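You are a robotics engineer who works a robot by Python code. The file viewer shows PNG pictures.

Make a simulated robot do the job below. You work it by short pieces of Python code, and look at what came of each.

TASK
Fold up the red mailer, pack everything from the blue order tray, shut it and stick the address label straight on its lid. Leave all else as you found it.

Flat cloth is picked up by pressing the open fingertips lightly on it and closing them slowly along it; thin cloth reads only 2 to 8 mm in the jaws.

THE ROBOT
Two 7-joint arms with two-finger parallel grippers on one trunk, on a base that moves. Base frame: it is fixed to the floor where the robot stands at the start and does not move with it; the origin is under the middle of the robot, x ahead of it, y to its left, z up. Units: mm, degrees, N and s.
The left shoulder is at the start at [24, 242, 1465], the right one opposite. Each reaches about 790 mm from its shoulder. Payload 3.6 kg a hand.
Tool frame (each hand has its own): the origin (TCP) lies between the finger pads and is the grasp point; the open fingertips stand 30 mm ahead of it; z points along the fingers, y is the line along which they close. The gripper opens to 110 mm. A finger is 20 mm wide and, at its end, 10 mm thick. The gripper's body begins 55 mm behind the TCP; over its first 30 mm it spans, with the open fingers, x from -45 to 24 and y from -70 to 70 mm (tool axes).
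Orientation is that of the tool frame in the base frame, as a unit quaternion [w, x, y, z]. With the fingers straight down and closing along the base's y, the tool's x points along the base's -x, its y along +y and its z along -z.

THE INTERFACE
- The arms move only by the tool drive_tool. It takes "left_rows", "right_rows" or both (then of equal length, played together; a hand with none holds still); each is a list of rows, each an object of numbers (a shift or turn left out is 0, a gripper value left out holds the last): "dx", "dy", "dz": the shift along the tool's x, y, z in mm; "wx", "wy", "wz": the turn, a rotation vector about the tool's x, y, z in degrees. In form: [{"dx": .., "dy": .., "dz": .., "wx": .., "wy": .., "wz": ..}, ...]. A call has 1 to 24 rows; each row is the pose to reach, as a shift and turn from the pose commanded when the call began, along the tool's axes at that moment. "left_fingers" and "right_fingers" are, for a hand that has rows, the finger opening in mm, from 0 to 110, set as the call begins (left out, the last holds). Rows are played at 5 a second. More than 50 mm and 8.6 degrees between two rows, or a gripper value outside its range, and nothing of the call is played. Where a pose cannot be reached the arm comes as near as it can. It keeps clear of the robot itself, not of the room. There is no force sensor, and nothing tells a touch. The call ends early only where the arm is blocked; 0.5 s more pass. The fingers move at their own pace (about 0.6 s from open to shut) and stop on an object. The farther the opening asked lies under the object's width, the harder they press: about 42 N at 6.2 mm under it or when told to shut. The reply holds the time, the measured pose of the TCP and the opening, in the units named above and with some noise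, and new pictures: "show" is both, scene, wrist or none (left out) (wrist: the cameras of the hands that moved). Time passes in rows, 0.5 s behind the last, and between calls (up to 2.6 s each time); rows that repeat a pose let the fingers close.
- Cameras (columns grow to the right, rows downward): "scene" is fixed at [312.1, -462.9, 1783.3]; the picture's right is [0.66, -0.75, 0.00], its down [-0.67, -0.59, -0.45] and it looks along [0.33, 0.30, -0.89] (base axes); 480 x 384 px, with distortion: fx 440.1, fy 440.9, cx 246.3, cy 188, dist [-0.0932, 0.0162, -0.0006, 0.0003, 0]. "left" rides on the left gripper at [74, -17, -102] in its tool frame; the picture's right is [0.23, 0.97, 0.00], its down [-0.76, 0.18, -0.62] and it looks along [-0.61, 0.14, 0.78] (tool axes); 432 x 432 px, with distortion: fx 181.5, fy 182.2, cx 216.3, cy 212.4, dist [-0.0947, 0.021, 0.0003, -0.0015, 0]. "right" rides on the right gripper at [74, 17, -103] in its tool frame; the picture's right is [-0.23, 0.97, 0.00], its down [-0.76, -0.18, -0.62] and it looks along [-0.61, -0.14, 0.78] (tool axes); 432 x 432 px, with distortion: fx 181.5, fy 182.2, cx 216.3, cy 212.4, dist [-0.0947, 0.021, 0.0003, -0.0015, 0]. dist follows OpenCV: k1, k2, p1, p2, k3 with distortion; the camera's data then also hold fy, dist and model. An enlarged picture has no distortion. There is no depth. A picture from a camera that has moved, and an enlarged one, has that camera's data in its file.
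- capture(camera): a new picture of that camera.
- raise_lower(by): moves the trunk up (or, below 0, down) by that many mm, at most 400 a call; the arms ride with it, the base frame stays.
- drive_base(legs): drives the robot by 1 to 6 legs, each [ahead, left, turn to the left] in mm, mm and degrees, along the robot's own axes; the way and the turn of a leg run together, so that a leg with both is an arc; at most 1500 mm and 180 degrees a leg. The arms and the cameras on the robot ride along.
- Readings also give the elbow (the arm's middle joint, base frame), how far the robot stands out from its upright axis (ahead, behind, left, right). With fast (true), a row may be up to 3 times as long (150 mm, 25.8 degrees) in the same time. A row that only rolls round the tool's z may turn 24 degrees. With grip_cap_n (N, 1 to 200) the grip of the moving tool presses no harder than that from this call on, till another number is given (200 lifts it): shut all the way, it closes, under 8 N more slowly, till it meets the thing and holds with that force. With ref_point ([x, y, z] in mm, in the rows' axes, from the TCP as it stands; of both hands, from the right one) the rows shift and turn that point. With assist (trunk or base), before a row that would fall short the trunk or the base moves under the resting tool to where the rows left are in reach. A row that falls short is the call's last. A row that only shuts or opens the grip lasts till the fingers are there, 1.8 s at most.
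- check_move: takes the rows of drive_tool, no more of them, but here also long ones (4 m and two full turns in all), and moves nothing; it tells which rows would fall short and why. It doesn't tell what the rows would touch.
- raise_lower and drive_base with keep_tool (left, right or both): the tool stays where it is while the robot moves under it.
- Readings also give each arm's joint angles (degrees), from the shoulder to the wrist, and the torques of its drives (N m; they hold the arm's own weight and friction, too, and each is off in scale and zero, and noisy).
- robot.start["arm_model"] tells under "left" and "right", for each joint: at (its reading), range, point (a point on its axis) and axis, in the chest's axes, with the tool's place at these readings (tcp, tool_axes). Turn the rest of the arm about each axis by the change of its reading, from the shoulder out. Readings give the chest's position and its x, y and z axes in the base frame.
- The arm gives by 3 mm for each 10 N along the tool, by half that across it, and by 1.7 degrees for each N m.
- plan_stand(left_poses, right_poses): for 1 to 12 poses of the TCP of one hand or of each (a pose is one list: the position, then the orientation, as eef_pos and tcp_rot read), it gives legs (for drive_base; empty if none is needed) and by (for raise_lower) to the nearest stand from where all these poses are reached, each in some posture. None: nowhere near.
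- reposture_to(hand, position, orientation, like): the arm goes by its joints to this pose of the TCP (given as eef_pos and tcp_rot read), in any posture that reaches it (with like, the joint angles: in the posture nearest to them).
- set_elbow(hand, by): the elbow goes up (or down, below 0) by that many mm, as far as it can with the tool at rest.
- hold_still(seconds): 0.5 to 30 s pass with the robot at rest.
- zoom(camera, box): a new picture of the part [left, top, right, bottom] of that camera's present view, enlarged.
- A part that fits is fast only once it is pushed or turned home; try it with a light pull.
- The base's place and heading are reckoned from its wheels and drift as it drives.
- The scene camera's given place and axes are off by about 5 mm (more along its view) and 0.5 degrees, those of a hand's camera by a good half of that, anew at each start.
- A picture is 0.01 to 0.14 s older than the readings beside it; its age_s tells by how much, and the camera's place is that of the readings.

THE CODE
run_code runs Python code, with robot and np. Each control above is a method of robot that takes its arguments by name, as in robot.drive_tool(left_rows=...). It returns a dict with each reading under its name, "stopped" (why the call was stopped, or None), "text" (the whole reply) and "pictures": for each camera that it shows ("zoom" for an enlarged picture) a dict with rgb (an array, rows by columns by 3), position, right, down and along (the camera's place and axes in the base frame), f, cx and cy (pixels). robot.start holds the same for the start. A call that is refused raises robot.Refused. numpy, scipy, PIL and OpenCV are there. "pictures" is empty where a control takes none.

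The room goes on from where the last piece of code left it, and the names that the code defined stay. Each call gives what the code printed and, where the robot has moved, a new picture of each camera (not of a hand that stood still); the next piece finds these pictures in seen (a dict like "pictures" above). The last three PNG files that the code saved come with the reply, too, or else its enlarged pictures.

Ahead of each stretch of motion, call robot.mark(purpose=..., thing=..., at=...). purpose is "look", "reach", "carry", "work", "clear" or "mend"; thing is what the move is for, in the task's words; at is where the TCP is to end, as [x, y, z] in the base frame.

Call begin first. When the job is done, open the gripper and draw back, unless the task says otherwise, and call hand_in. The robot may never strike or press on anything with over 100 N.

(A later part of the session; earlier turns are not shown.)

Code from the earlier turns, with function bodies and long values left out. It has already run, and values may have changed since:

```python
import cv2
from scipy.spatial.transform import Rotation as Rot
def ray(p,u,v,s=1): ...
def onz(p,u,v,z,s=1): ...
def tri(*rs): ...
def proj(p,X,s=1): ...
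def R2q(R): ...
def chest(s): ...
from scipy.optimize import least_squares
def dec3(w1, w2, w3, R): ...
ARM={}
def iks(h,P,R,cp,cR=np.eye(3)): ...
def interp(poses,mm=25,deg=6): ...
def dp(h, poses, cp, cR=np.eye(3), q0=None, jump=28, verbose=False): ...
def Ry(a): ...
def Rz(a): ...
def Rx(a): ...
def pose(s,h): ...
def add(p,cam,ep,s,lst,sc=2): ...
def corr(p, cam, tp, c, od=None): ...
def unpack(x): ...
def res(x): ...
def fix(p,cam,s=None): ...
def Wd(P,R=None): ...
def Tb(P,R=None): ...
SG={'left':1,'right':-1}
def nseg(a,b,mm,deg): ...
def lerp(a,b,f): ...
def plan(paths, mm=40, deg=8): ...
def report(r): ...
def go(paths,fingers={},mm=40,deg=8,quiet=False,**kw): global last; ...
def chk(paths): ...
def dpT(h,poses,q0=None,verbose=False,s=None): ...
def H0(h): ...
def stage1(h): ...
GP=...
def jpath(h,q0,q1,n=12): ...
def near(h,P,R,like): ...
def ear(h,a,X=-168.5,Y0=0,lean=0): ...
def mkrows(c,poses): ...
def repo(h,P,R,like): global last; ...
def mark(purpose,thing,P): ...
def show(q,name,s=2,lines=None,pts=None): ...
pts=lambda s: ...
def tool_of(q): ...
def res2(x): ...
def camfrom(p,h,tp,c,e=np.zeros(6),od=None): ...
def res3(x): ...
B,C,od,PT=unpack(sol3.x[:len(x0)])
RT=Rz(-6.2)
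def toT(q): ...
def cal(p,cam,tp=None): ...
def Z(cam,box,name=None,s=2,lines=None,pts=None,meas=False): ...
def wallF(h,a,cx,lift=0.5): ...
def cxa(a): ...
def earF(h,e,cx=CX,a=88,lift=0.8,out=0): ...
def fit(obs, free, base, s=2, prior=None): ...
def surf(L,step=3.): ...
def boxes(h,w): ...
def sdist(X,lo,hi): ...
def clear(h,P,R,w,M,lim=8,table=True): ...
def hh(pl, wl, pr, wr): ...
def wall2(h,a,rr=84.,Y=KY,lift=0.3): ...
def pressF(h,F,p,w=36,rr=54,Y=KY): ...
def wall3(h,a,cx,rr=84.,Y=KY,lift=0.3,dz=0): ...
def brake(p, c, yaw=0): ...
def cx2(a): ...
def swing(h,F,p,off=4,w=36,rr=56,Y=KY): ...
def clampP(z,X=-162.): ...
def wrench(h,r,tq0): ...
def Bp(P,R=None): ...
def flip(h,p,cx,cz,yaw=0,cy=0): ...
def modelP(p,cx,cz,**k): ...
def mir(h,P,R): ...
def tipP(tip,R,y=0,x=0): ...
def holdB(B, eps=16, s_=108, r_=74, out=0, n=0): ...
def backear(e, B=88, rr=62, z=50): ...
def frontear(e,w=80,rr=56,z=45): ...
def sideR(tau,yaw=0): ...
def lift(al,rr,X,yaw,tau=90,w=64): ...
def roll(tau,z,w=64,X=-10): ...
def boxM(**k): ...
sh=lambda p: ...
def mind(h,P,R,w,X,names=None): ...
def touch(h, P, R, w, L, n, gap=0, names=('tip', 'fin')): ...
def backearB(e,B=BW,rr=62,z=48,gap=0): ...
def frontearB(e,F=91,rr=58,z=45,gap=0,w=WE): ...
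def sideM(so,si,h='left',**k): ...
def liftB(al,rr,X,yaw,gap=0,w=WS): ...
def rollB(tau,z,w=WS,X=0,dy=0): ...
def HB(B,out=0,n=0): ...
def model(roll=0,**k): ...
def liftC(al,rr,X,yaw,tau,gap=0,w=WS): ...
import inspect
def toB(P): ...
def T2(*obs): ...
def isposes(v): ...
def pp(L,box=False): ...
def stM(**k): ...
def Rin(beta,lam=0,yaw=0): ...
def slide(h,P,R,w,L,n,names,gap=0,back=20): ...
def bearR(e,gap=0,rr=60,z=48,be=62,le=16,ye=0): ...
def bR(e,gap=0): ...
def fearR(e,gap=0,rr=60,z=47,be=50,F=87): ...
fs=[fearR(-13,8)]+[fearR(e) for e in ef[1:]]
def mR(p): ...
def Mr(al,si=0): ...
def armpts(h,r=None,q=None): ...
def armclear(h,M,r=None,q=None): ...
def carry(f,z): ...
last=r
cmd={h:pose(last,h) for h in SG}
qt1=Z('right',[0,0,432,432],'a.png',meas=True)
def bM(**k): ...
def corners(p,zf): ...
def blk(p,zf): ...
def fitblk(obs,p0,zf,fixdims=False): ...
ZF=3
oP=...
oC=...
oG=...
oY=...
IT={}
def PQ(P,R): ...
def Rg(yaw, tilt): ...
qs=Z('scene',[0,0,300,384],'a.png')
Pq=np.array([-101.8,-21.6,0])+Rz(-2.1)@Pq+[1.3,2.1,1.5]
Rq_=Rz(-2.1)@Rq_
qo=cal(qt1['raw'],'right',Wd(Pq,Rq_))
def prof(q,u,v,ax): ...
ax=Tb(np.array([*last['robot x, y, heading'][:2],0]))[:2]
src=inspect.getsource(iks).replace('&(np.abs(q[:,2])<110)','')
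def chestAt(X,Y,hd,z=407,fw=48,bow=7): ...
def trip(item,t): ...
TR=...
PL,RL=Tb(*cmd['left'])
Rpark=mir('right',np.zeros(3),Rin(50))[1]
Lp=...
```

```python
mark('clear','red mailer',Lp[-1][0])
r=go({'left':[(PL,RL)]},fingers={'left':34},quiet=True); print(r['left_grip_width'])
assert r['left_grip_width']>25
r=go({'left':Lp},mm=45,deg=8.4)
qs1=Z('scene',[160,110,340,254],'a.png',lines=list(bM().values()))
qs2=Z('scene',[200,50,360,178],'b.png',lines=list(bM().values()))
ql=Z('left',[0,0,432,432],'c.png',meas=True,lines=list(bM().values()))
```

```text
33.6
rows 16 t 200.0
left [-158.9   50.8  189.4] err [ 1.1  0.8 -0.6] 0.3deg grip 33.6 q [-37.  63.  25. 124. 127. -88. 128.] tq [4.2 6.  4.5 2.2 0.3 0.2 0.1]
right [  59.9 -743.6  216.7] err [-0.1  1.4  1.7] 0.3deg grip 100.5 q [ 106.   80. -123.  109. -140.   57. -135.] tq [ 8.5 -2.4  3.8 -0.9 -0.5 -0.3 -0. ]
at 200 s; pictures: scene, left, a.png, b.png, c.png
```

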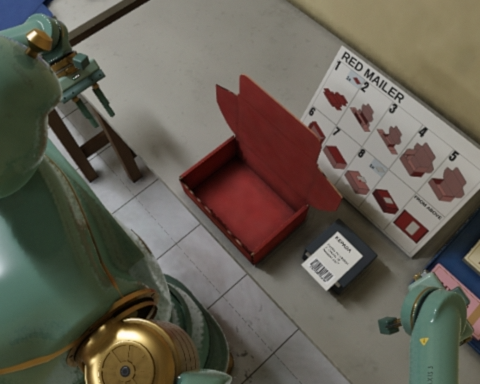

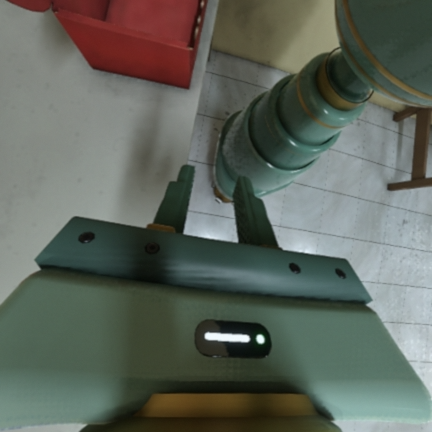

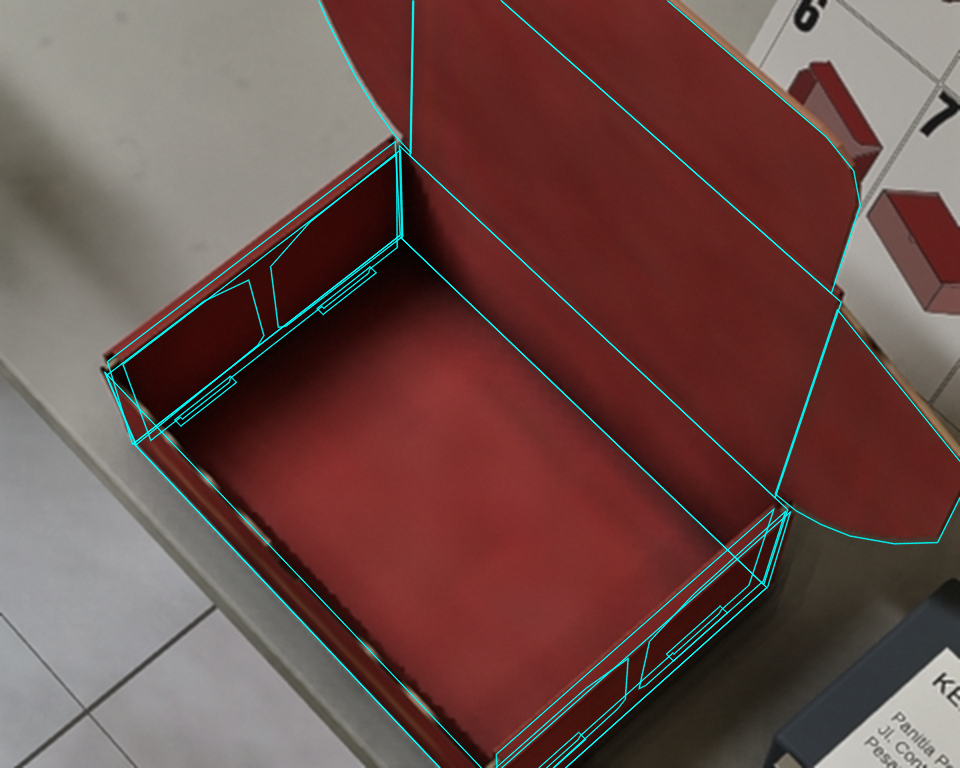

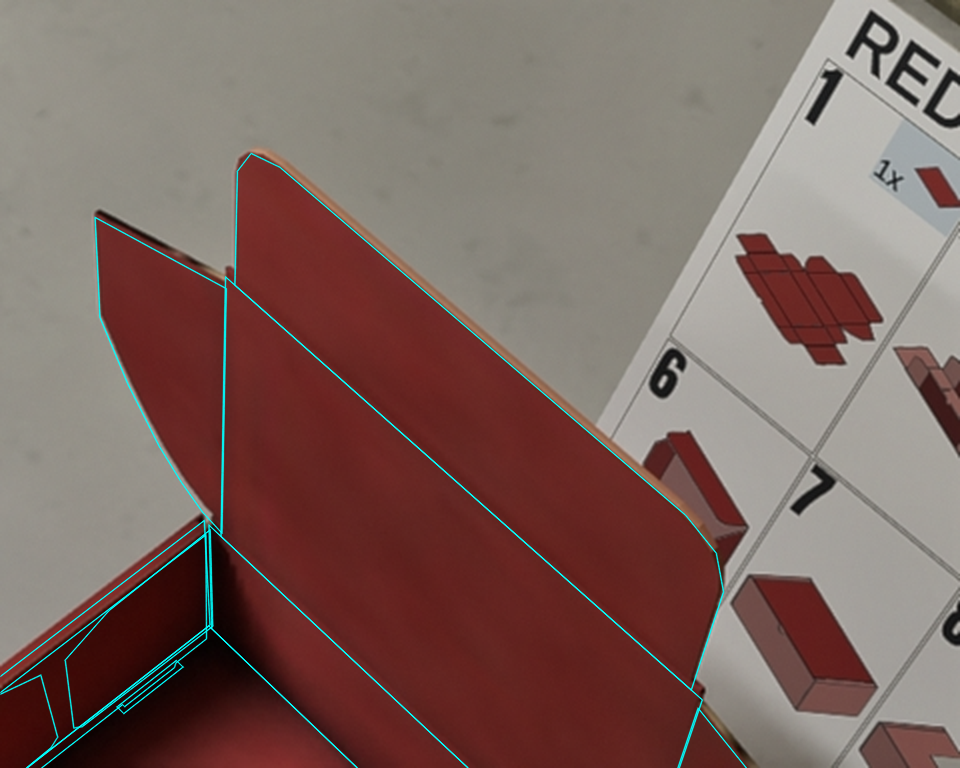

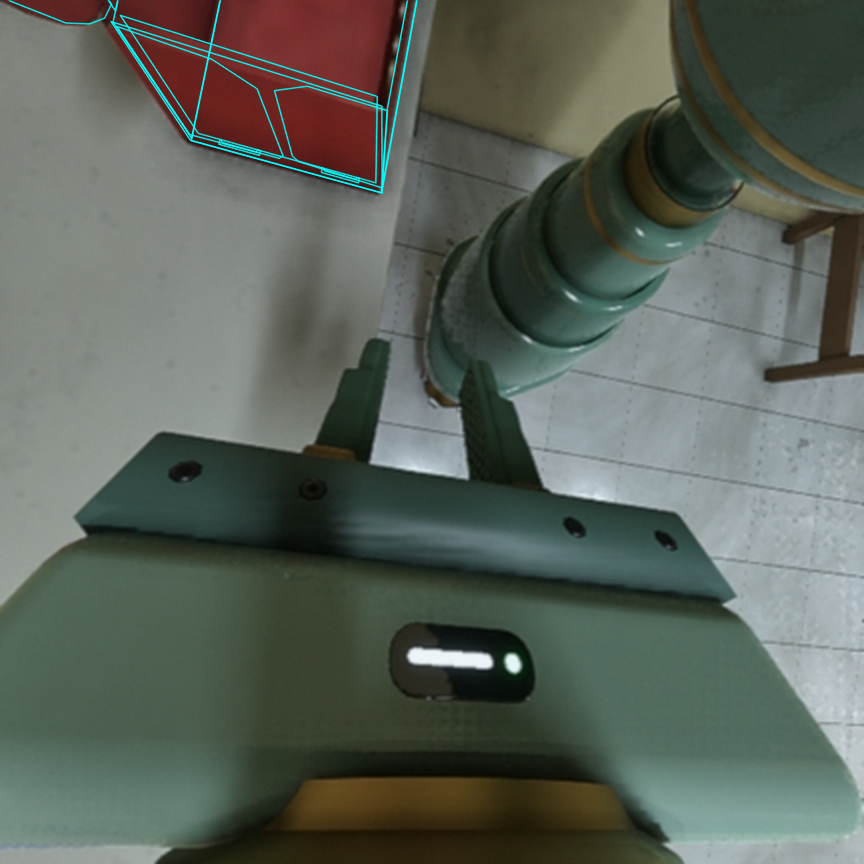

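```python
for uv in [(672,10),(678,95),(650,108),(580,158),(470,238)]: print(uv,prof(ql,*uv,ax))
mark('reach','blue order tray: pink envelope pack',np.array([255,-765,215.]))
r=robot.drive_base(legs=[[104,-117,12]]); last=r; print(r['stopped'],r['robot x, y, heading'],r['stands out'],Tb(np.array([*last['robot x, y, heading'][:2],0])))
cmd={h:pose(last,h) for h in SG}; report(r); print(armpts('right'))
qt2=Z('right',[0,0,432,432],'a.png',meas=True,lines=[l for k in IT for l in blk(IT[k],ZF)])
ql=Z('left',[0,0,432,432],'c.png',meas=True,lines=list(bM().values()))
```

```text
(672, 10) r 113 z 76 at dX 103 dY -47
(678, 95) r 62 z 35 at dX 53 dY -32
(650, 108) r 75 z 14 at dX 65 dY -37
(580, 158) r 102 z -69 at dX 92 dY -44
(470, 238) r 185 z -287 at dX 179 dY -46
None [344.2, -228.9, 5.8] [513.0, 320.0, 598.0, 612.0] [-303.9 -389.3 -779.3]
left [-112.5   -8.8  189.1] err [0. 0. 0.] 0.0deg grip 33.6 q [-37.  63.  25. 124. 127. -88. 128.] tq [4.2 5.8 4.6 2.5 0.3 0.2 0. ]
right [ 262.  -743.6  216.1] err [0. 0. 0.] 0.0deg grip 100.5 q [ 106.   80. -123.  109. -140.   57. -135.] tq [ 8.1 -1.9  3.9 -1.1 -0.4 -0.5 -0.1]
[array([-199. , -613.4,  486. ]), array([ -58.4, -893.4,  485. ]), array([ 161. , -738.5,  377.1]), array([ 261.3, -744.3,  215.8])]
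at 202 s; pictures: scene, right, left, a.png, c.png
```

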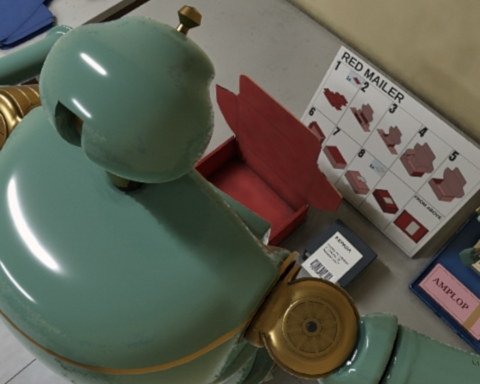

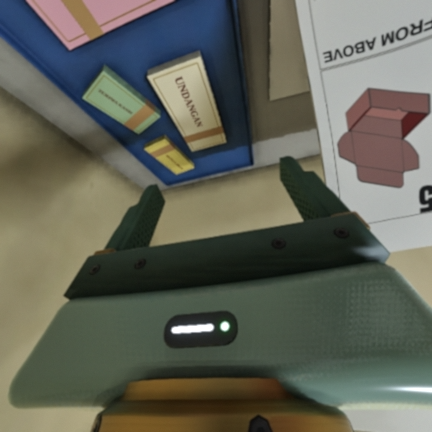

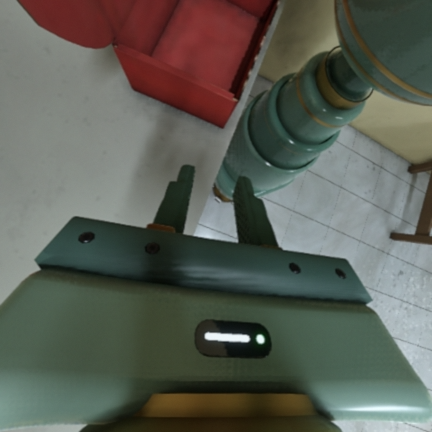

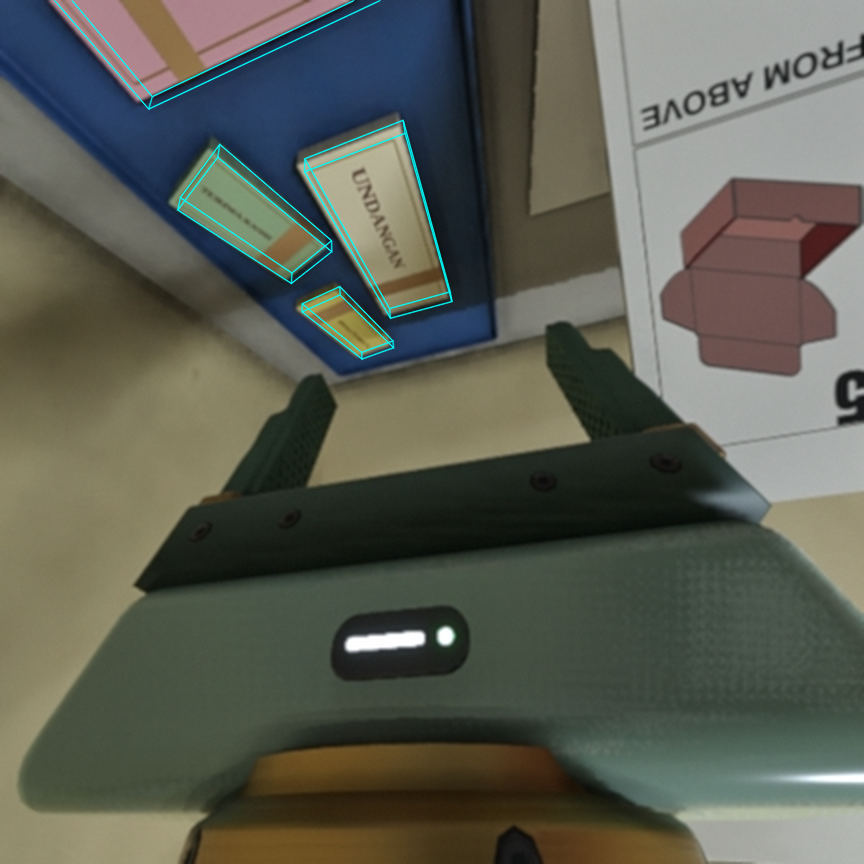

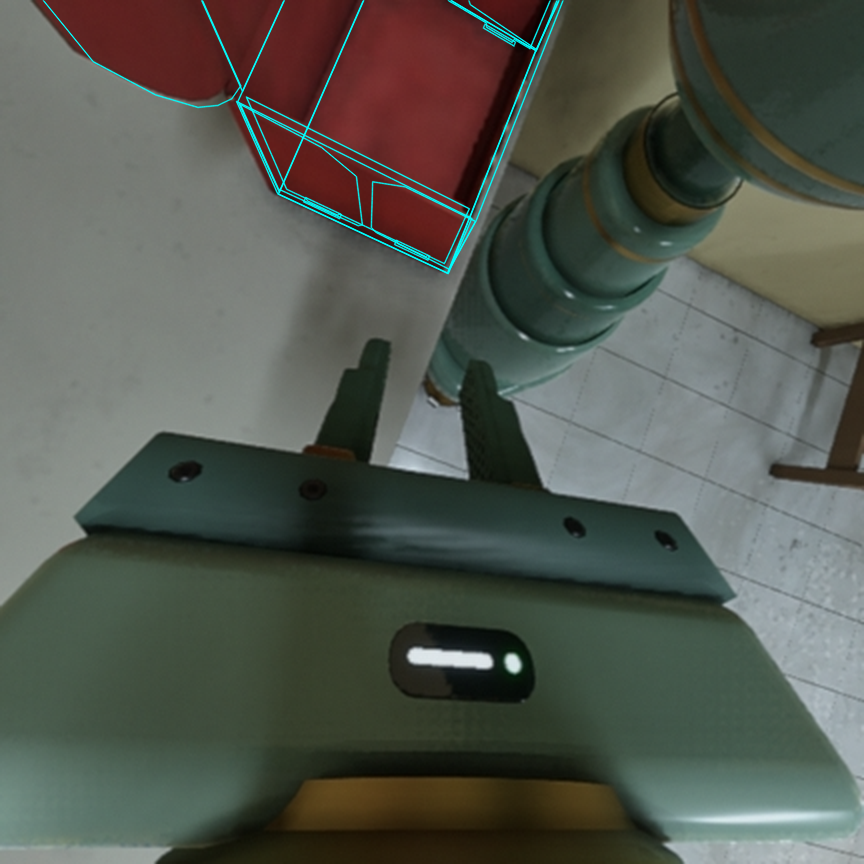

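```python
qd=Z('right',[75,45,235,205],'a.png',meas=True); qe=Z('right',[135,120,215,200],'b.png',meas=True); qf=Z('right',[20,0,140,120],'c.png',meas=True)
```

```text
at 202 s; pictures: a.png, b.png, c.png
```

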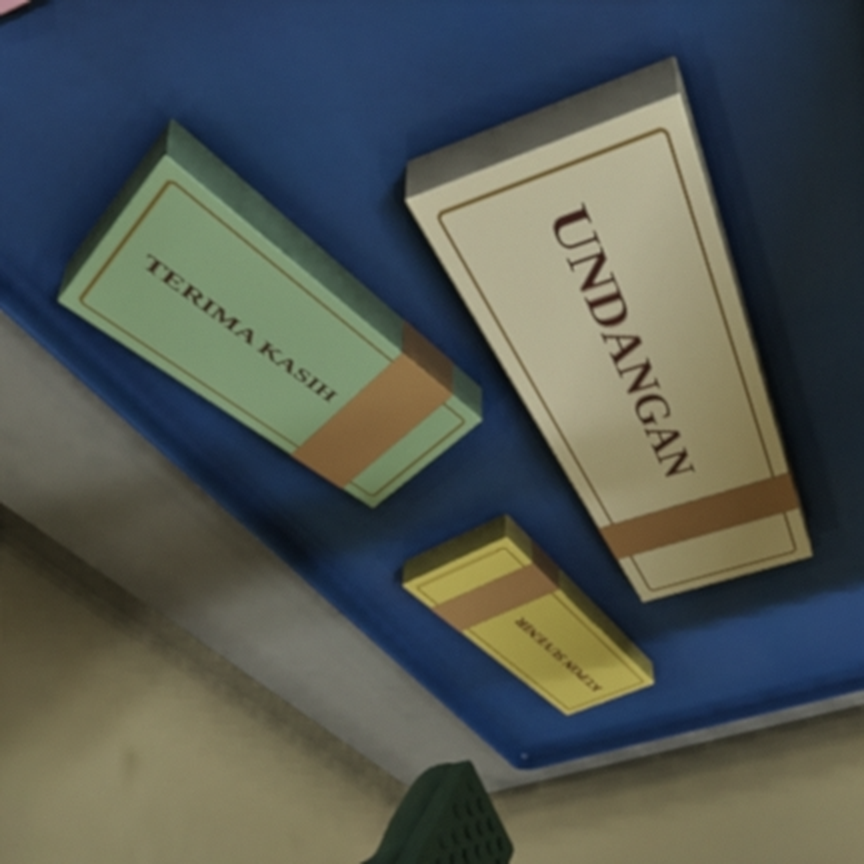

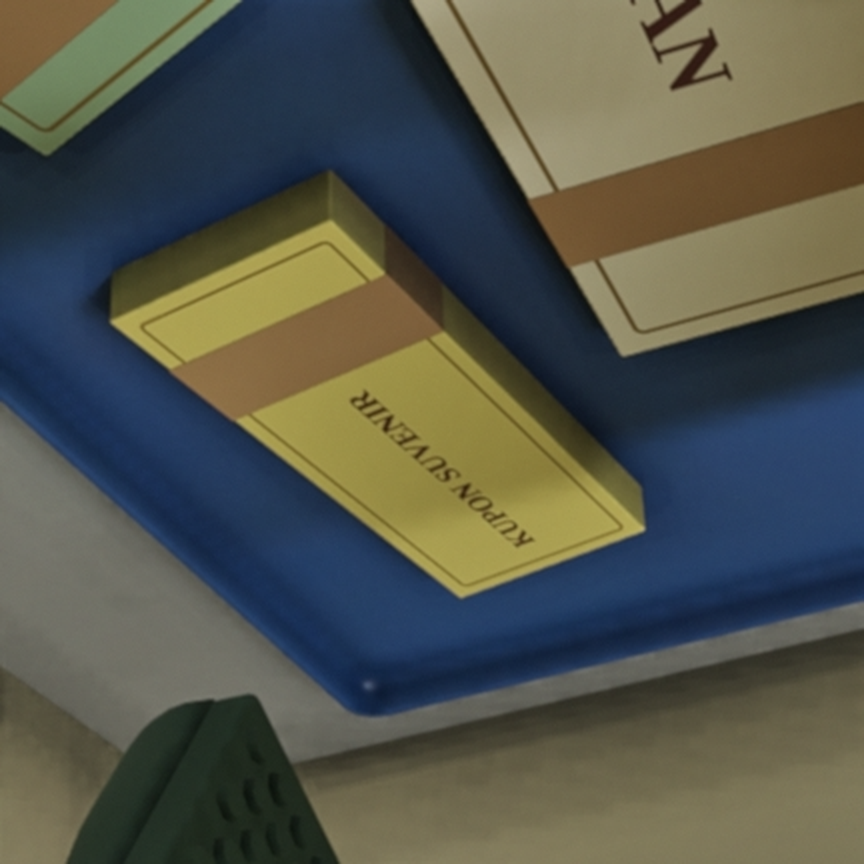

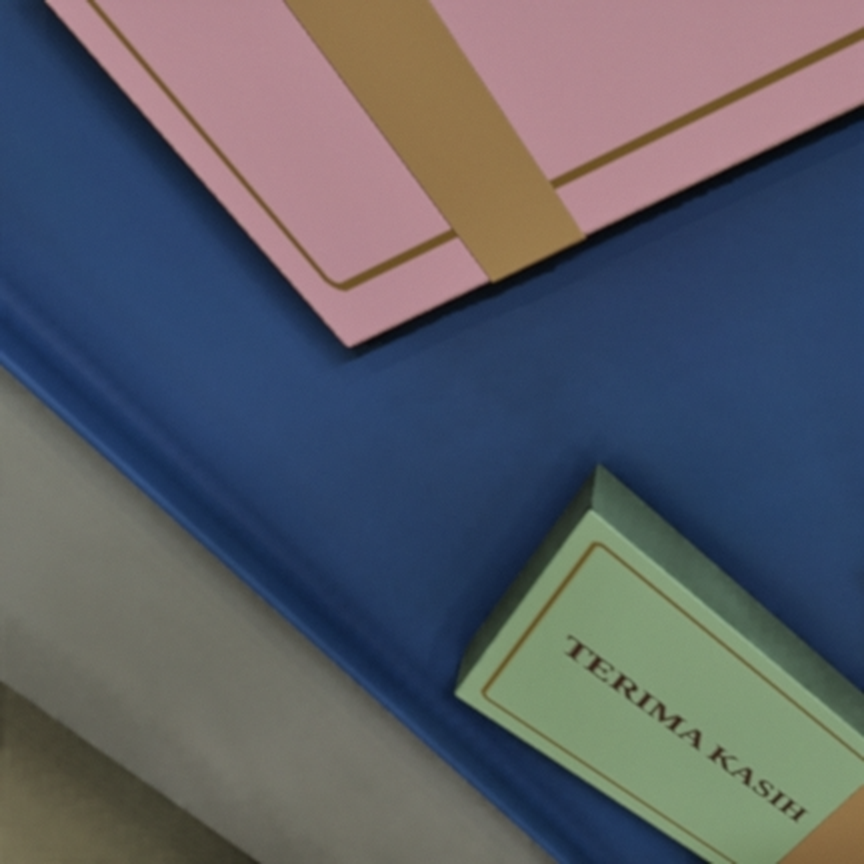

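```python
oC2=[(qd,(-1,1,1),681,91),(qd,(-1,1,0),675,57),(qd,(-1,-1,1),406,200),(qd,(-1,-1,0),408,162),(qd,(1,-1,1),644,602),(qd,(1,1,1),812,555)]
oG2=[(qd,(-1,1,1),168,153),(qd,(-1,1,0),173,119),(qd,(-1,-1,1),58,300),(qd,(1,-1,1),373,507),(qd,(1,1,1),482,420),(qd,(1,1,0),481,390)]
oY2=[(qe,(-1,1,1),333,220),(qe,(-1,1,0),331,169),(qe,(-1,-1,1),110,321),(qe,(-1,-1,0),113,272),(qe,(1,-1,1),462,597),(qe,(1,1,1),645,529),(qe,(1,1,0),641,487)]
oP2=[(qf,(1,-1,1),350,348)]
PR,RR=Tb(*cmd['right'])
pre=(np.array([177,-792,105.]),Rg(90,0))
way=[(np.array([225,-790,175.]),lerp((PR,RR),pre,0.45)[1]),pre]
chk({'right':way+[tipP([177,-792,8],Rg(90,0))]+TR['pink'][1:]})
for P,R in interp([(PR,RR)]+way): 
    G=np.array([P+R@g for g in GP]); m=G[G[:,0]>185]; print(P.round(0),'maxY',m[:,1].max().round(0) if len(m) else None,m[m[:,1].argmax()].round(0) if len(m) else None)
```

```text
every row is in reach
[ 262. -744.  216.] maxY -671.0 [ 216. -671.  250.]
[ 257. -750.  210.] maxY -671.0 [ 186. -671.  303.]
[ 251. -757.  204.] maxY -674.0 [ 191. -674.  302.]
[ 246. -764.  198.] maxY -679.0 [ 197. -679.  300.]
[ 241. -770.  193.] maxY -684.0 [ 202. -684.  297.]
[ 236. -777.  187.] maxY -691.0 [ 208. -691.  295.]
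[ 230. -783.  181.] maxY -698.0 [ 214. -698.  292.]
[ 225. -790.  175.] maxY -707.0 [ 220. -707.  289.]
[ 220. -790.  167.] maxY -711.0 [ 225. -711.  283.]
[ 214. -790.  159.] maxY -715.0 [ 229. -715.  278.]
[ 209. -791.  152.] maxY -720.0 [ 234. -720.  271.]
[ 204. -791.  144.] maxY -726.0 [ 237. -726.  265.]
[ 198. -791.  136.] maxY -682.0 [ 187. -682.  216.]
[ 193. -791.  128.] maxY -682.0 [ 191. -682.  246.]
[ 188. -792.  121.] maxY -686.0 [ 198. -686.  241.]
[ 182. -792.  113.] maxY -691.0 [ 205. -691.  236.]
[ 177. -792.  105.] maxY -697.0 [ 212. -697.  195.]
at 202 s; pictures: scene
```

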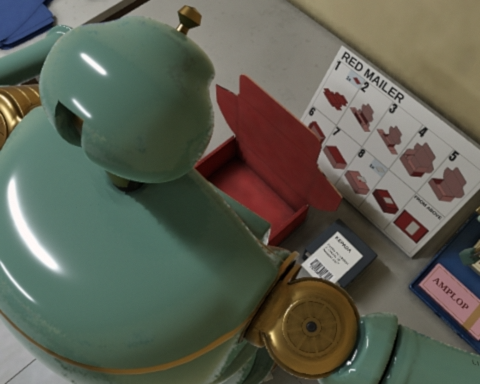

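```python
mark('reach','blue order tray: pink envelope pack',pre[0])
r=go({'right':way},fingers={'right':94},mm=40,deg=8.4)
print(r['stands out'],armpts('right'))
qg=Z('right',[0,0,432,432],'a.png',meas=True,lines=[l for k in IT for l in blk(IT[k],ZF)])
qh=Z('right',[100,0,340,240],'b.png',meas=True)
qi=Z('right',[240,40,420,220],'c.png',meas=True)
```

```text
rows 11 t 204.6
left [-113.4   -9.4  188.8] err [-0.9 -0.6 -0.3] 0.0deg grip 33.6 q [-37.  63.  26. 124. 128. -89. 128.] tq [4.5 6.  4.5 2.2 0.3 0.2 0. ]
right [ 174.6 -792.5  105.3] err [-2.4 -0.5  0.3] 0.3deg grip 94.2 q [  91.   76. -122.   93. -111.   64.  -77.] tq [ 8.9  1.6  3.1 -1.1 -0.2  0.  -0.1]
[444.0, 320.0, 599.0, 601.0] [array([-199.8, -613.9,  484.4]), array([ -42.5, -884. ,  462.9]), array([ 175. , -792. ,  295.4]), array([ 175.3, -793.3,  105.4])]
at 205 s; pictures: scene, right, a.png, b.png, c.png
```

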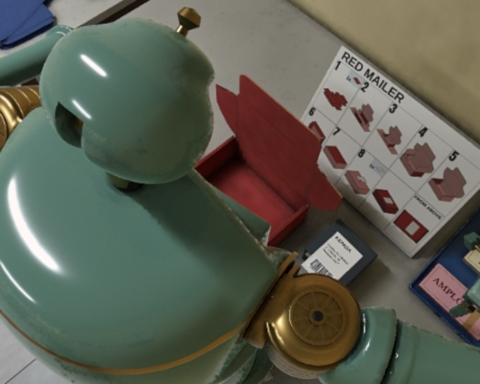

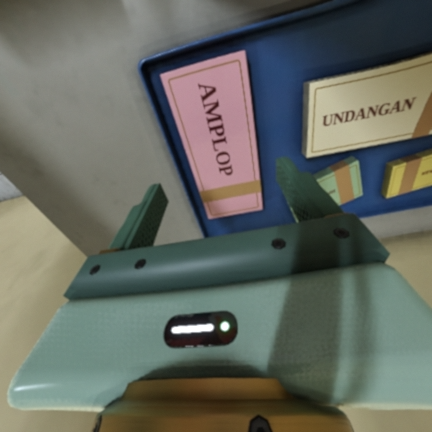

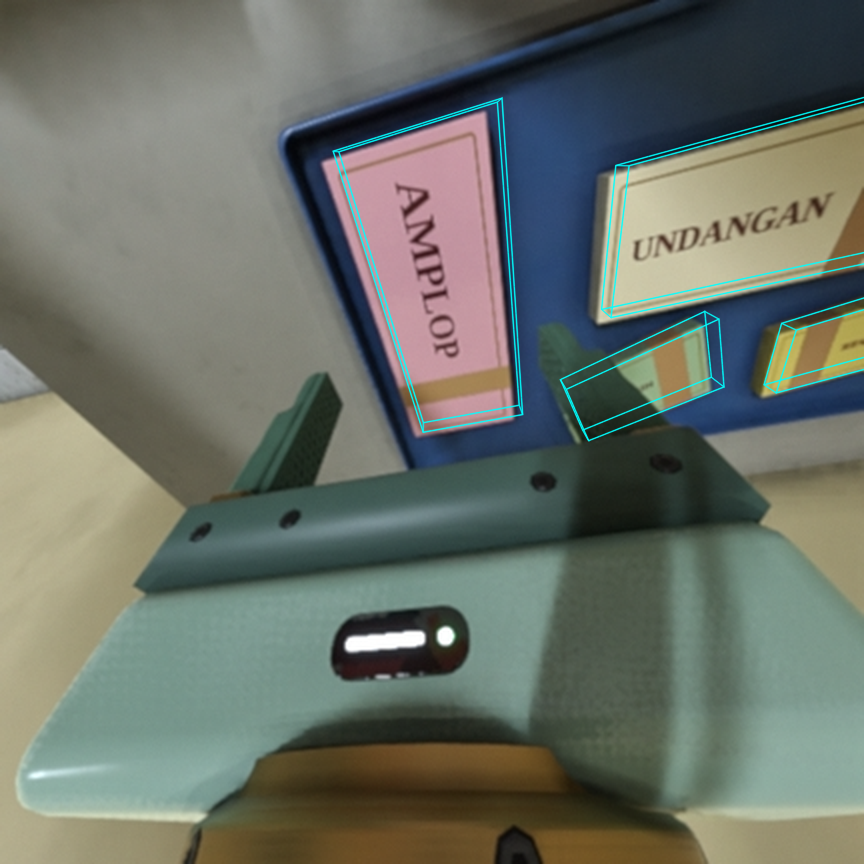

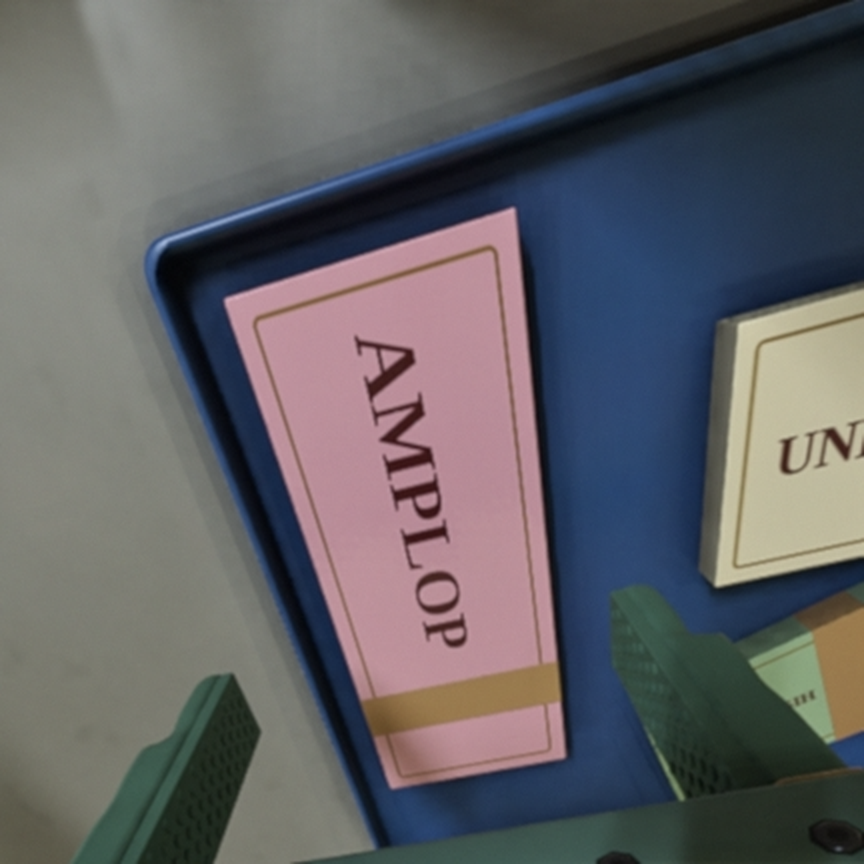

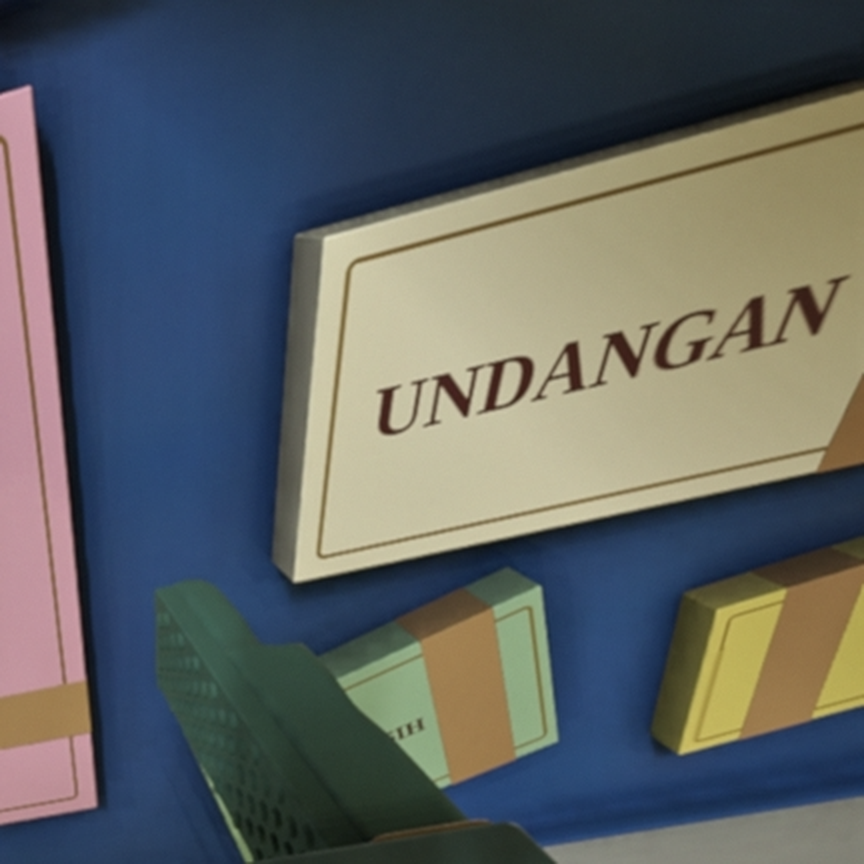

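```python
oP3=[(qh,(-1,1,1),224,299),(qh,(1,1,1),515,207),(qh,(1,-1,1),566,758),(qh,(-1,-1,1),390,789)]
oC3=[(qi,(-1,1,1),325,237),(qi,(-1,1,0),295,233),(qi,(-1,-1,1),296,583),(qi,(-1,-1,0),273,564)]
oG3=[(qi,(1,1,1),542,586),(qi,(1,1,0),509,568),(qi,(1,-1,1),557,741)]
oY3=[(qi,(-1,1,1),716,610),(qi,(-1,1,0),684,592),(qi,(-1,-1,1),680,755),(qi,(-1,-1,0),652,735)]
names=['pink','cream','green','yellow']
O1=dict(zip(names,[oP,oC,oG,oY])); O2=dict(zip(names,[oP2+oP3,oC2+oC3,oG2+oG3,oY2+oY3]))
def bund(w1=1.0):
    def f(x):
        zf=x[24]; d=x[25:28]; out=[]
        for i,k in enumerate(names):
            c=corners(x[6*i:6*i+6],zf)
            for q,kk,u,v in O2[k]:
                D=(c[kk]-q['position'])@q['along']; out.append((proj(q,c[kk],2)[0]-[u,v])*D/(2*q['f']))
            for q,kk,u,v in O1[k]:
                Pq=Rz(d[2])@(c[kk]-[250,-800,0])+[250+d[0],-800+d[1],0]; D=(Pq-q['position'])@q['along']; out.append(w1*(proj(q,Pq,2)[0]-[u,v])*D/(2*q['f']))
        return np.concatenate(out+[d*[0.05,0.05,0.5]])
    so=least_squares(f,np.concatenate([IT[k] for k in names]+[[3,0,0,0]])); print('zf',so.x[24].round(2),'drift',so.x[25:],'rms',np.sqrt((so.fun**2).mean()).round(2))
    for i,k in enumerate(names): print(k,so.x[6*i:6*i+6])
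    return so.x
xb=bund(); bund(0.05)
IT={k:xb[6*i:6*i+6] for i,k in enumerate(names)}; ZF=xb[24]
print('rim',[onz(qh,u,v,z,2) for z in(12,18) for u,v in[(160,275),(262,540),(385,845),(147,265),(374,845)]])
show(qh,'a.png',2,[l for k in IT for l in blk(IT[k],ZF)])
qr=Z('right',[150,130,230,240],'b.png',meas=True)
qs=Z('scene',[395,260,455,320],'c.png')
```

```text
zf 13.32 drift [-2.1  2.6 -0. ] rms 0.66
pink [ 180.2 -791.4    0.1   73.8  164.8   10.4]
cream [ 347.2 -777.5    0.1  157.3   69.6   13.5]
green [ 296.3 -868.1   19.3   88.5   54.4   12.3]
yellow [ 433.9 -861.6    8.7  108.8   47.8   11. ]
zf 14.41 drift [-3.9  2.5  0.1] rms 0.53
pink [ 180.6 -790.1    0.1   71.2  160.9   13.6]
cream [ 346.  -777.2    0.1  155.8   68.9   13.8]
green [ 295.5 -867.    19.1   87.7   53.7   12.3]
yellow [ 432.2 -860.8    8.7  107.8   47.5   10.8]
rim [array([ 127.4, -700.7,   12. ]), array([ 127.1, -769. ,   12. ]), array([ 129.3, -917.9,   12. ]), array([ 125.1, -698.2,   12. ]), array([ 124.1, -916.7,   12. ]), array([ 129.3, -701.3,   18. ]), array([ 129. , -767.4,   18. ]), array([ 131.1, -911.8,   18. ]), array([ 127.1, -698.9,   18. ]), array([ 126.1, -910.7,   18. ])]
at 205 s; pictures: a.png, b.png, c.png
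```

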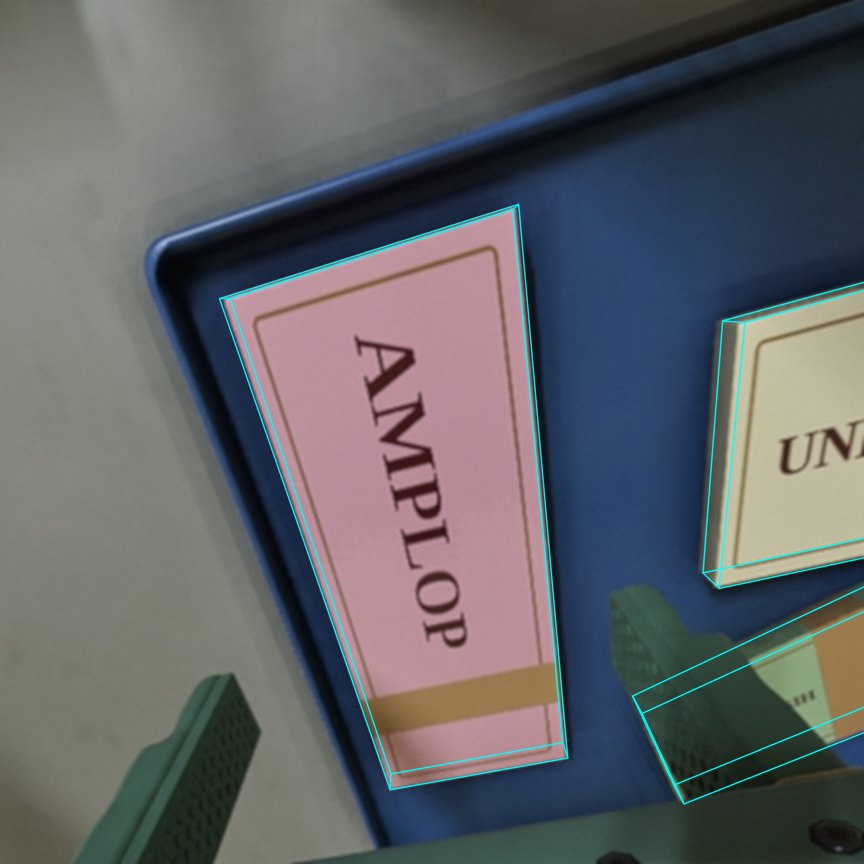

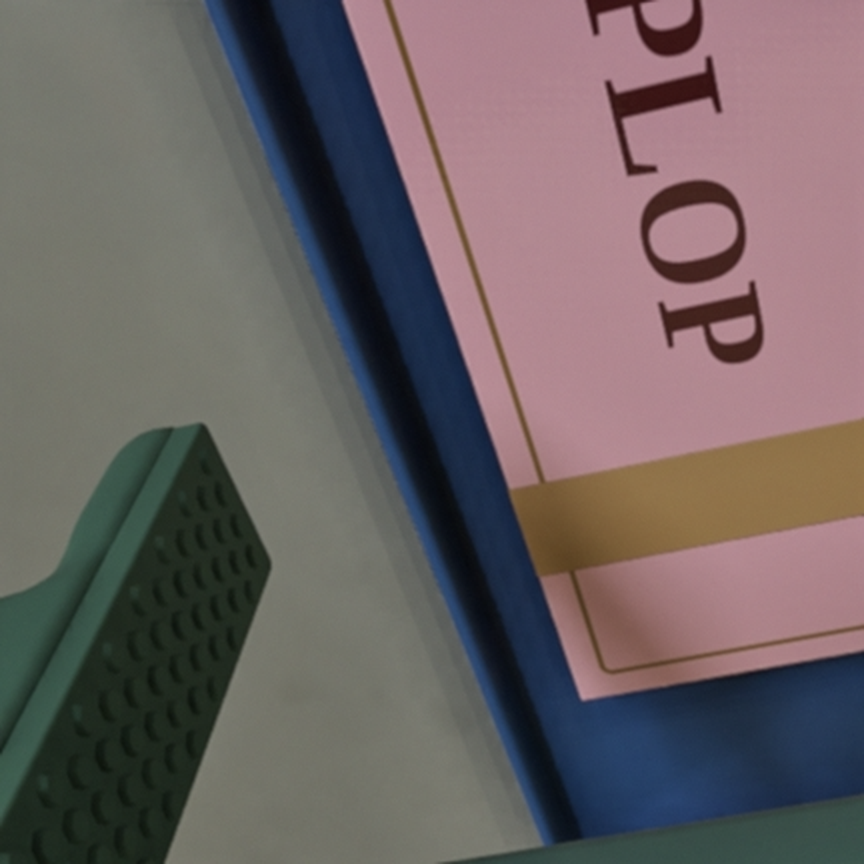

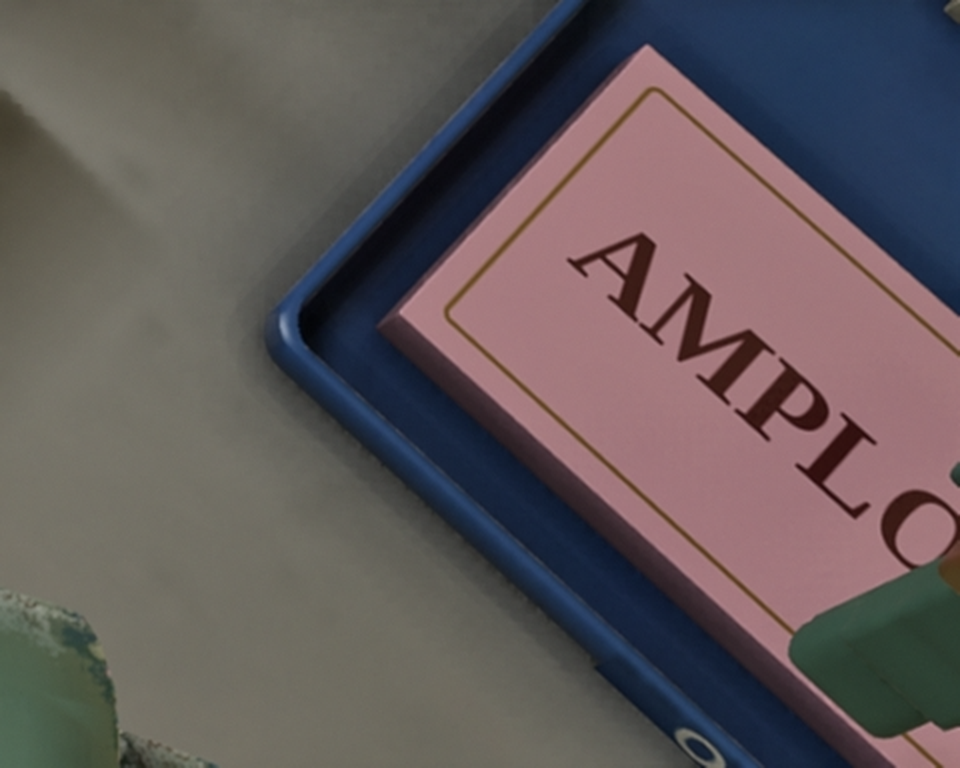

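```python
p1_=(np.array([182.5,-791.5,66.]),Rg(90,0))
r=go({'right':[p1_]},fingers={'right':81},mm=25)
qj=Z('right',[60,0,360,300],'a.png',meas=True,lines=[l for k in IT for l in blk(IT[k],ZF)])
qk=Z('right',[60,0,360,300],'b.png',meas=True)
```

```text
rows 2 t 205.5
left [-113.4   -9.5  189. ] err [-0.9 -0.7 -0.1] 0.1deg grip 33.6 q [-37.  63.  26. 124. 128. -89. 128.] tq [4.1 5.7 4.5 2.3 0.3 0.2 0. ]
right [ 180.4 -790.7   65.5] err [-2.1  0.8 -0.5] 0.2deg grip 82.3 q [  84.   71. -121.   86. -107.   57.  -76.] tq [ 9.   2.1  2.9 -1.6  0.1  0.  -0.1]
at 205 s; pictures: scene, right, a.png, b.png
```

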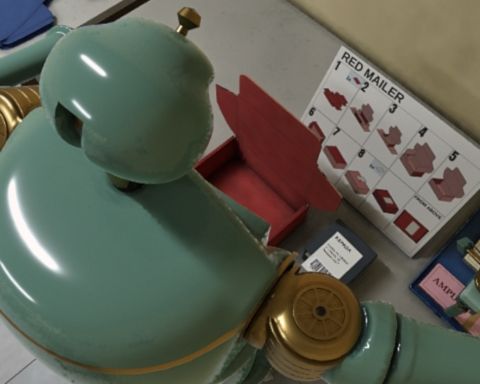

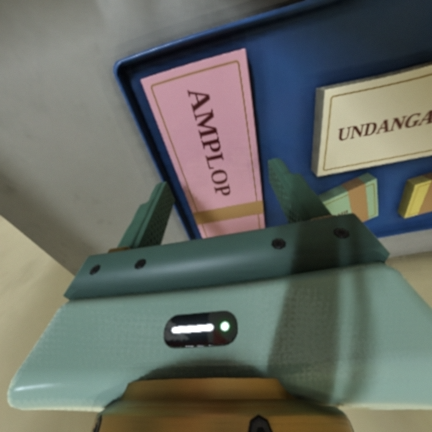

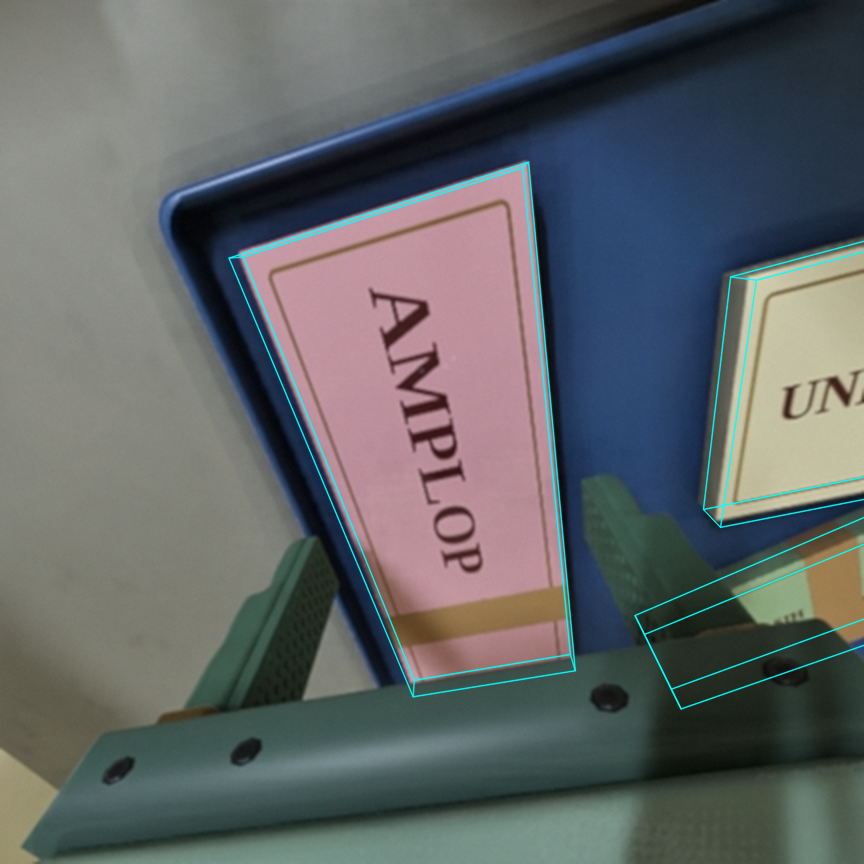

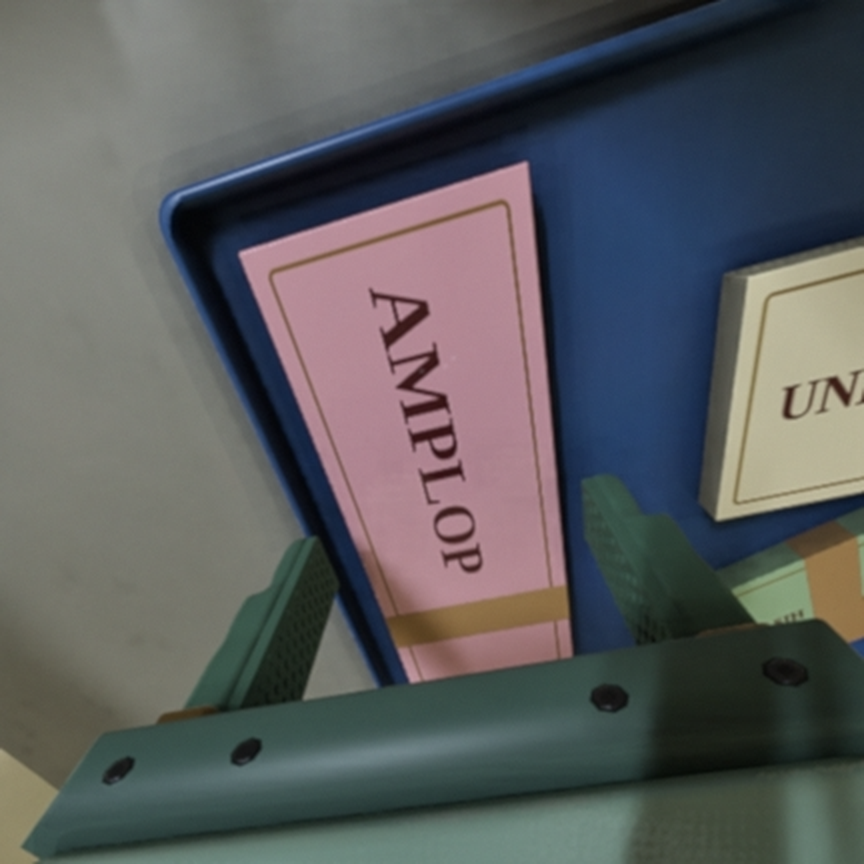

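```python
for q in (qg,qh,qi,qr,qj,qk): print(Tb(np.array(q['raw']['position'])).round(2).tolist(),q['position'].round(2).tolist(),np.round(q['raw']['along'],4).tolist())
A=[(224,299),(515,207),(257,320),(495,249),(736,322),(716,588),(719,319),(699,571),(364,699),(557,662),(373,735),(561,701)]
B=[(239,253),(528,162),(271,272),(508,203),(748,278),(717,522),(723,274),(699,504),(387,617),(567,586),(397,646),(569,618)]
for a,b in zip(A,B): print(tri(ray(qh,*a,2),ray(qk,*b,2)))
print('rim',tri(ray(qh,160,246,2),ray(qk,176,200,2)))
print(C['right'])
```

```text
[192.87, -717.97, 206.4] [189.98, -719.39, 208.13] [-0.2071, -0.5925, -0.7785]
[192.87, -717.97, 206.4] [189.98, -719.39, 208.13] [-0.2071, -0.5925, -0.7785]
[192.87, -717.97, 206.4] [189.98, -719.39, 208.13] [-0.2071, -0.5925, -0.7785]
[192.87, -717.97, 206.4] [189.98, -719.39, 208.13] [-0.2071, -0.5925, -0.7785]
[197.93, -716.41, 167.8] [196.1, -718.14, 168.6] [-0.2065, -0.5889, -0.7814]
[197.93, -716.41, 167.8] [196.1, -718.14, 168.6] [-0.2065, -0.5889, -0.7814]
(array([ 139.8, -708.1,    5.7]), [0.4, 0.4])
(array([ 209.2, -712.1,   74.7]), [0.3, 0.3])
(array([ 147.3, -714.3,    8.6]), [0.6, 0.6])
(array([ 223.7, -712.5,  -92.2]), [0.4, 0.4])
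(array([ 266.8, -742.3,   26.1]), [0.2, 0.2])
(array([ 273.6, -818.6,   14. ]), [0.3, 0.3])
(array([ 274.8, -744.5,   -4.7]), [0.1, 0.1])
(array([ 272.5, -817.3,    1. ]), [0.2, 0.2])
(array([ 142.2, -836.1,   11. ]), [0.3, 0.3])
(array([ 218.6, -836.6,   11.6]), [0.3, 0.3])
(array([ 140. , -856.5,    7.2]), [0.2, 0.2])
(array([ 219. , -856.9,    8. ]), [0.0, 0.0])
rim (array([ 125.8, -693.4,   -2.5]), [0.5, 0.5])
[-1.5 -1.5 -0.2 -0.  -0.1 -0.1]
at 205 s; pictures: none, as the robot has not moved
```

```python
def gray(q): return cv2.cvtColor(q['rgb'],cv2.COLOR_RGB2GRAY).astype(np.float32)
def pert(q,e):
    q=dict(q); Rr=Rot.from_rotvec(np.radians(e[3:])).as_matrix()
    q['position']=q['position']+e[:3]
    for k in('right','down','along'): q[k]=Rr@q[k]
    return q
from scipy.ndimage import map_coordinates,gaussian_filter
def planefit(q1_,q2_,xs,ys,z0,sig=(0.4,0.25)):
    g1=gaussian_filter(gray(q1_),0.8); g2=gaussian_filter(gray(q2_),0.8)
    P0=np.array([[x,y,z0] for x in xs for y in ys]); uv=proj(q1_,P0,1); I1=map_coordinates(g1,[uv[:,1],uv[:,0]],order=1); I1=(I1-I1.mean())/I1.std()
    o=q1_['position']
    def f(x):
        P=o+(P0-o)*((x[6]-o[2])/(z0-o[2])); u2=proj(pert(q2_,x[:6]),P,1); I2=map_coordinates(g2,[u2[:,1],u2[:,0]],order=1,mode='nearest'); I2=(I2-I2.mean())/I2.std()
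        return np.concatenate([(I2-I1)*3,x[:3]/sig[0],x[3:6]/sig[1]])
    so=least_squares(f,np.r_[np.zeros(6),z0],diff_step=None,x_scale=[1,1,1,.3,.3,.3,4]); print(so.x.round(2).tolist(),np.sqrt((so.fun**2).mean())/3); return so.x
for z0 in (12,18,24): planefit(qh,qk,np.arange(146,215,0.7),np.arange(-858,-712,0.7),z0)
print(Tb(*pose(last,'right'))[0])
```

```text
[-0.01, -0.05, -0.08, -0.18, 0.15, -0.0, 10.32] 0.3606386223613391
[-0.01, 0.01, -0.01, -0.27, 0.21, 0.0, 13.55] 0.39962350617155273
[0.0, 0.07, 0.1, -0.32, 0.24, -0.01, 15.17] 0.4465487105701886
[ 180.4 -790.7   65.5]
at 205 s; pictures: none, as the robot has not moved
```

```python
Pm,Rm=Tb(*pose(last,'right')); w=last['right_grip_width']
for sy,sx,uv in [(-1,1,(318,537)),(-1,-1,(338,585)),(1,1,(582,482)),(1,-1,(585,532))]:
    Pf=Pm+Rm@[sx*10,sy*w/2,30]; print(Pf.round(1),proj(qk,Pf,2)[0].round(0),uv,onz(qk,*uv,Pf[2],2)-Pf)
for z in (15,):
    print('pink',[onz(qk,u,v,z,2).round(1).tolist() for u,v in[(239,253),(387,617),(528,162),(567,586)]])
    print('pink3',[onz(qh,u,v,z,2).round(1).tolist() for u,v in[(224,299),(390,789),(515,207),(566,758)]])
    print('rim inner',[onz(qk,u,v,13,2).round(1).tolist() for u,v in[(176,235),(262,420),(395,686)]])
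for k,o2 in zip(names,[oP3,oC2,oG2,oY2]):
    if k!='pink': print(k); IT[k]=fitblk(o2,IT[k],3)
ZF=3
```

```text
[ 139.2 -780.7   35.5] [319. 536.] (318, 537) [-0.3 -0.3 -0. ]
[ 139.1 -800.7   35.6] [341. 586.] (338, 585) [-0.9  0.7 -0. ]
[ 221.5 -780.9   35.4] [579. 480.] (582, 482) [ 0.9 -0.8  0. ]
[ 221.4 -800.9   35.5] [582. 539.] (585, 532) [ 1.1  2.2 -0. ]
pink [[143.0, -708.3, 15.0], [143.3, -832.9, 15.0], [218.1, -708.4, 15.0], [218.4, -834.1, 15.0]]
pink3 [[142.1, -709.0, 15.0], [141.5, -881.1, 15.0], [217.3, -708.8, 15.0], [218.0, -881.1, 15.0]]
rim inner [[128.4, -701.1, 13.0], [128.5, -748.1, 13.0], [133.3, -876.3, 13.0]]
cream
[ 355.8 -779.7   -0.   162.6   72.4   13.9] res [-0.  2.  1. -1.  0. -1. -1.  0.  0. -1.  1.  0.]
green
[ 302.8 -873.9   18.7   92.7   56.5   12.9] res [-1.  1.  0.  0. -0. -1. -1. -1.  1. -0.  1. -0.]
yellow
[ 446.  -867.6    8.8  111.4   50.1   11.5] res [-1.  1.  0.  1.  1. -0. -1. -1. -1. -1.  1.  0.  1.  0.]
at 205 s; pictures: none, as the robot has not moved
```

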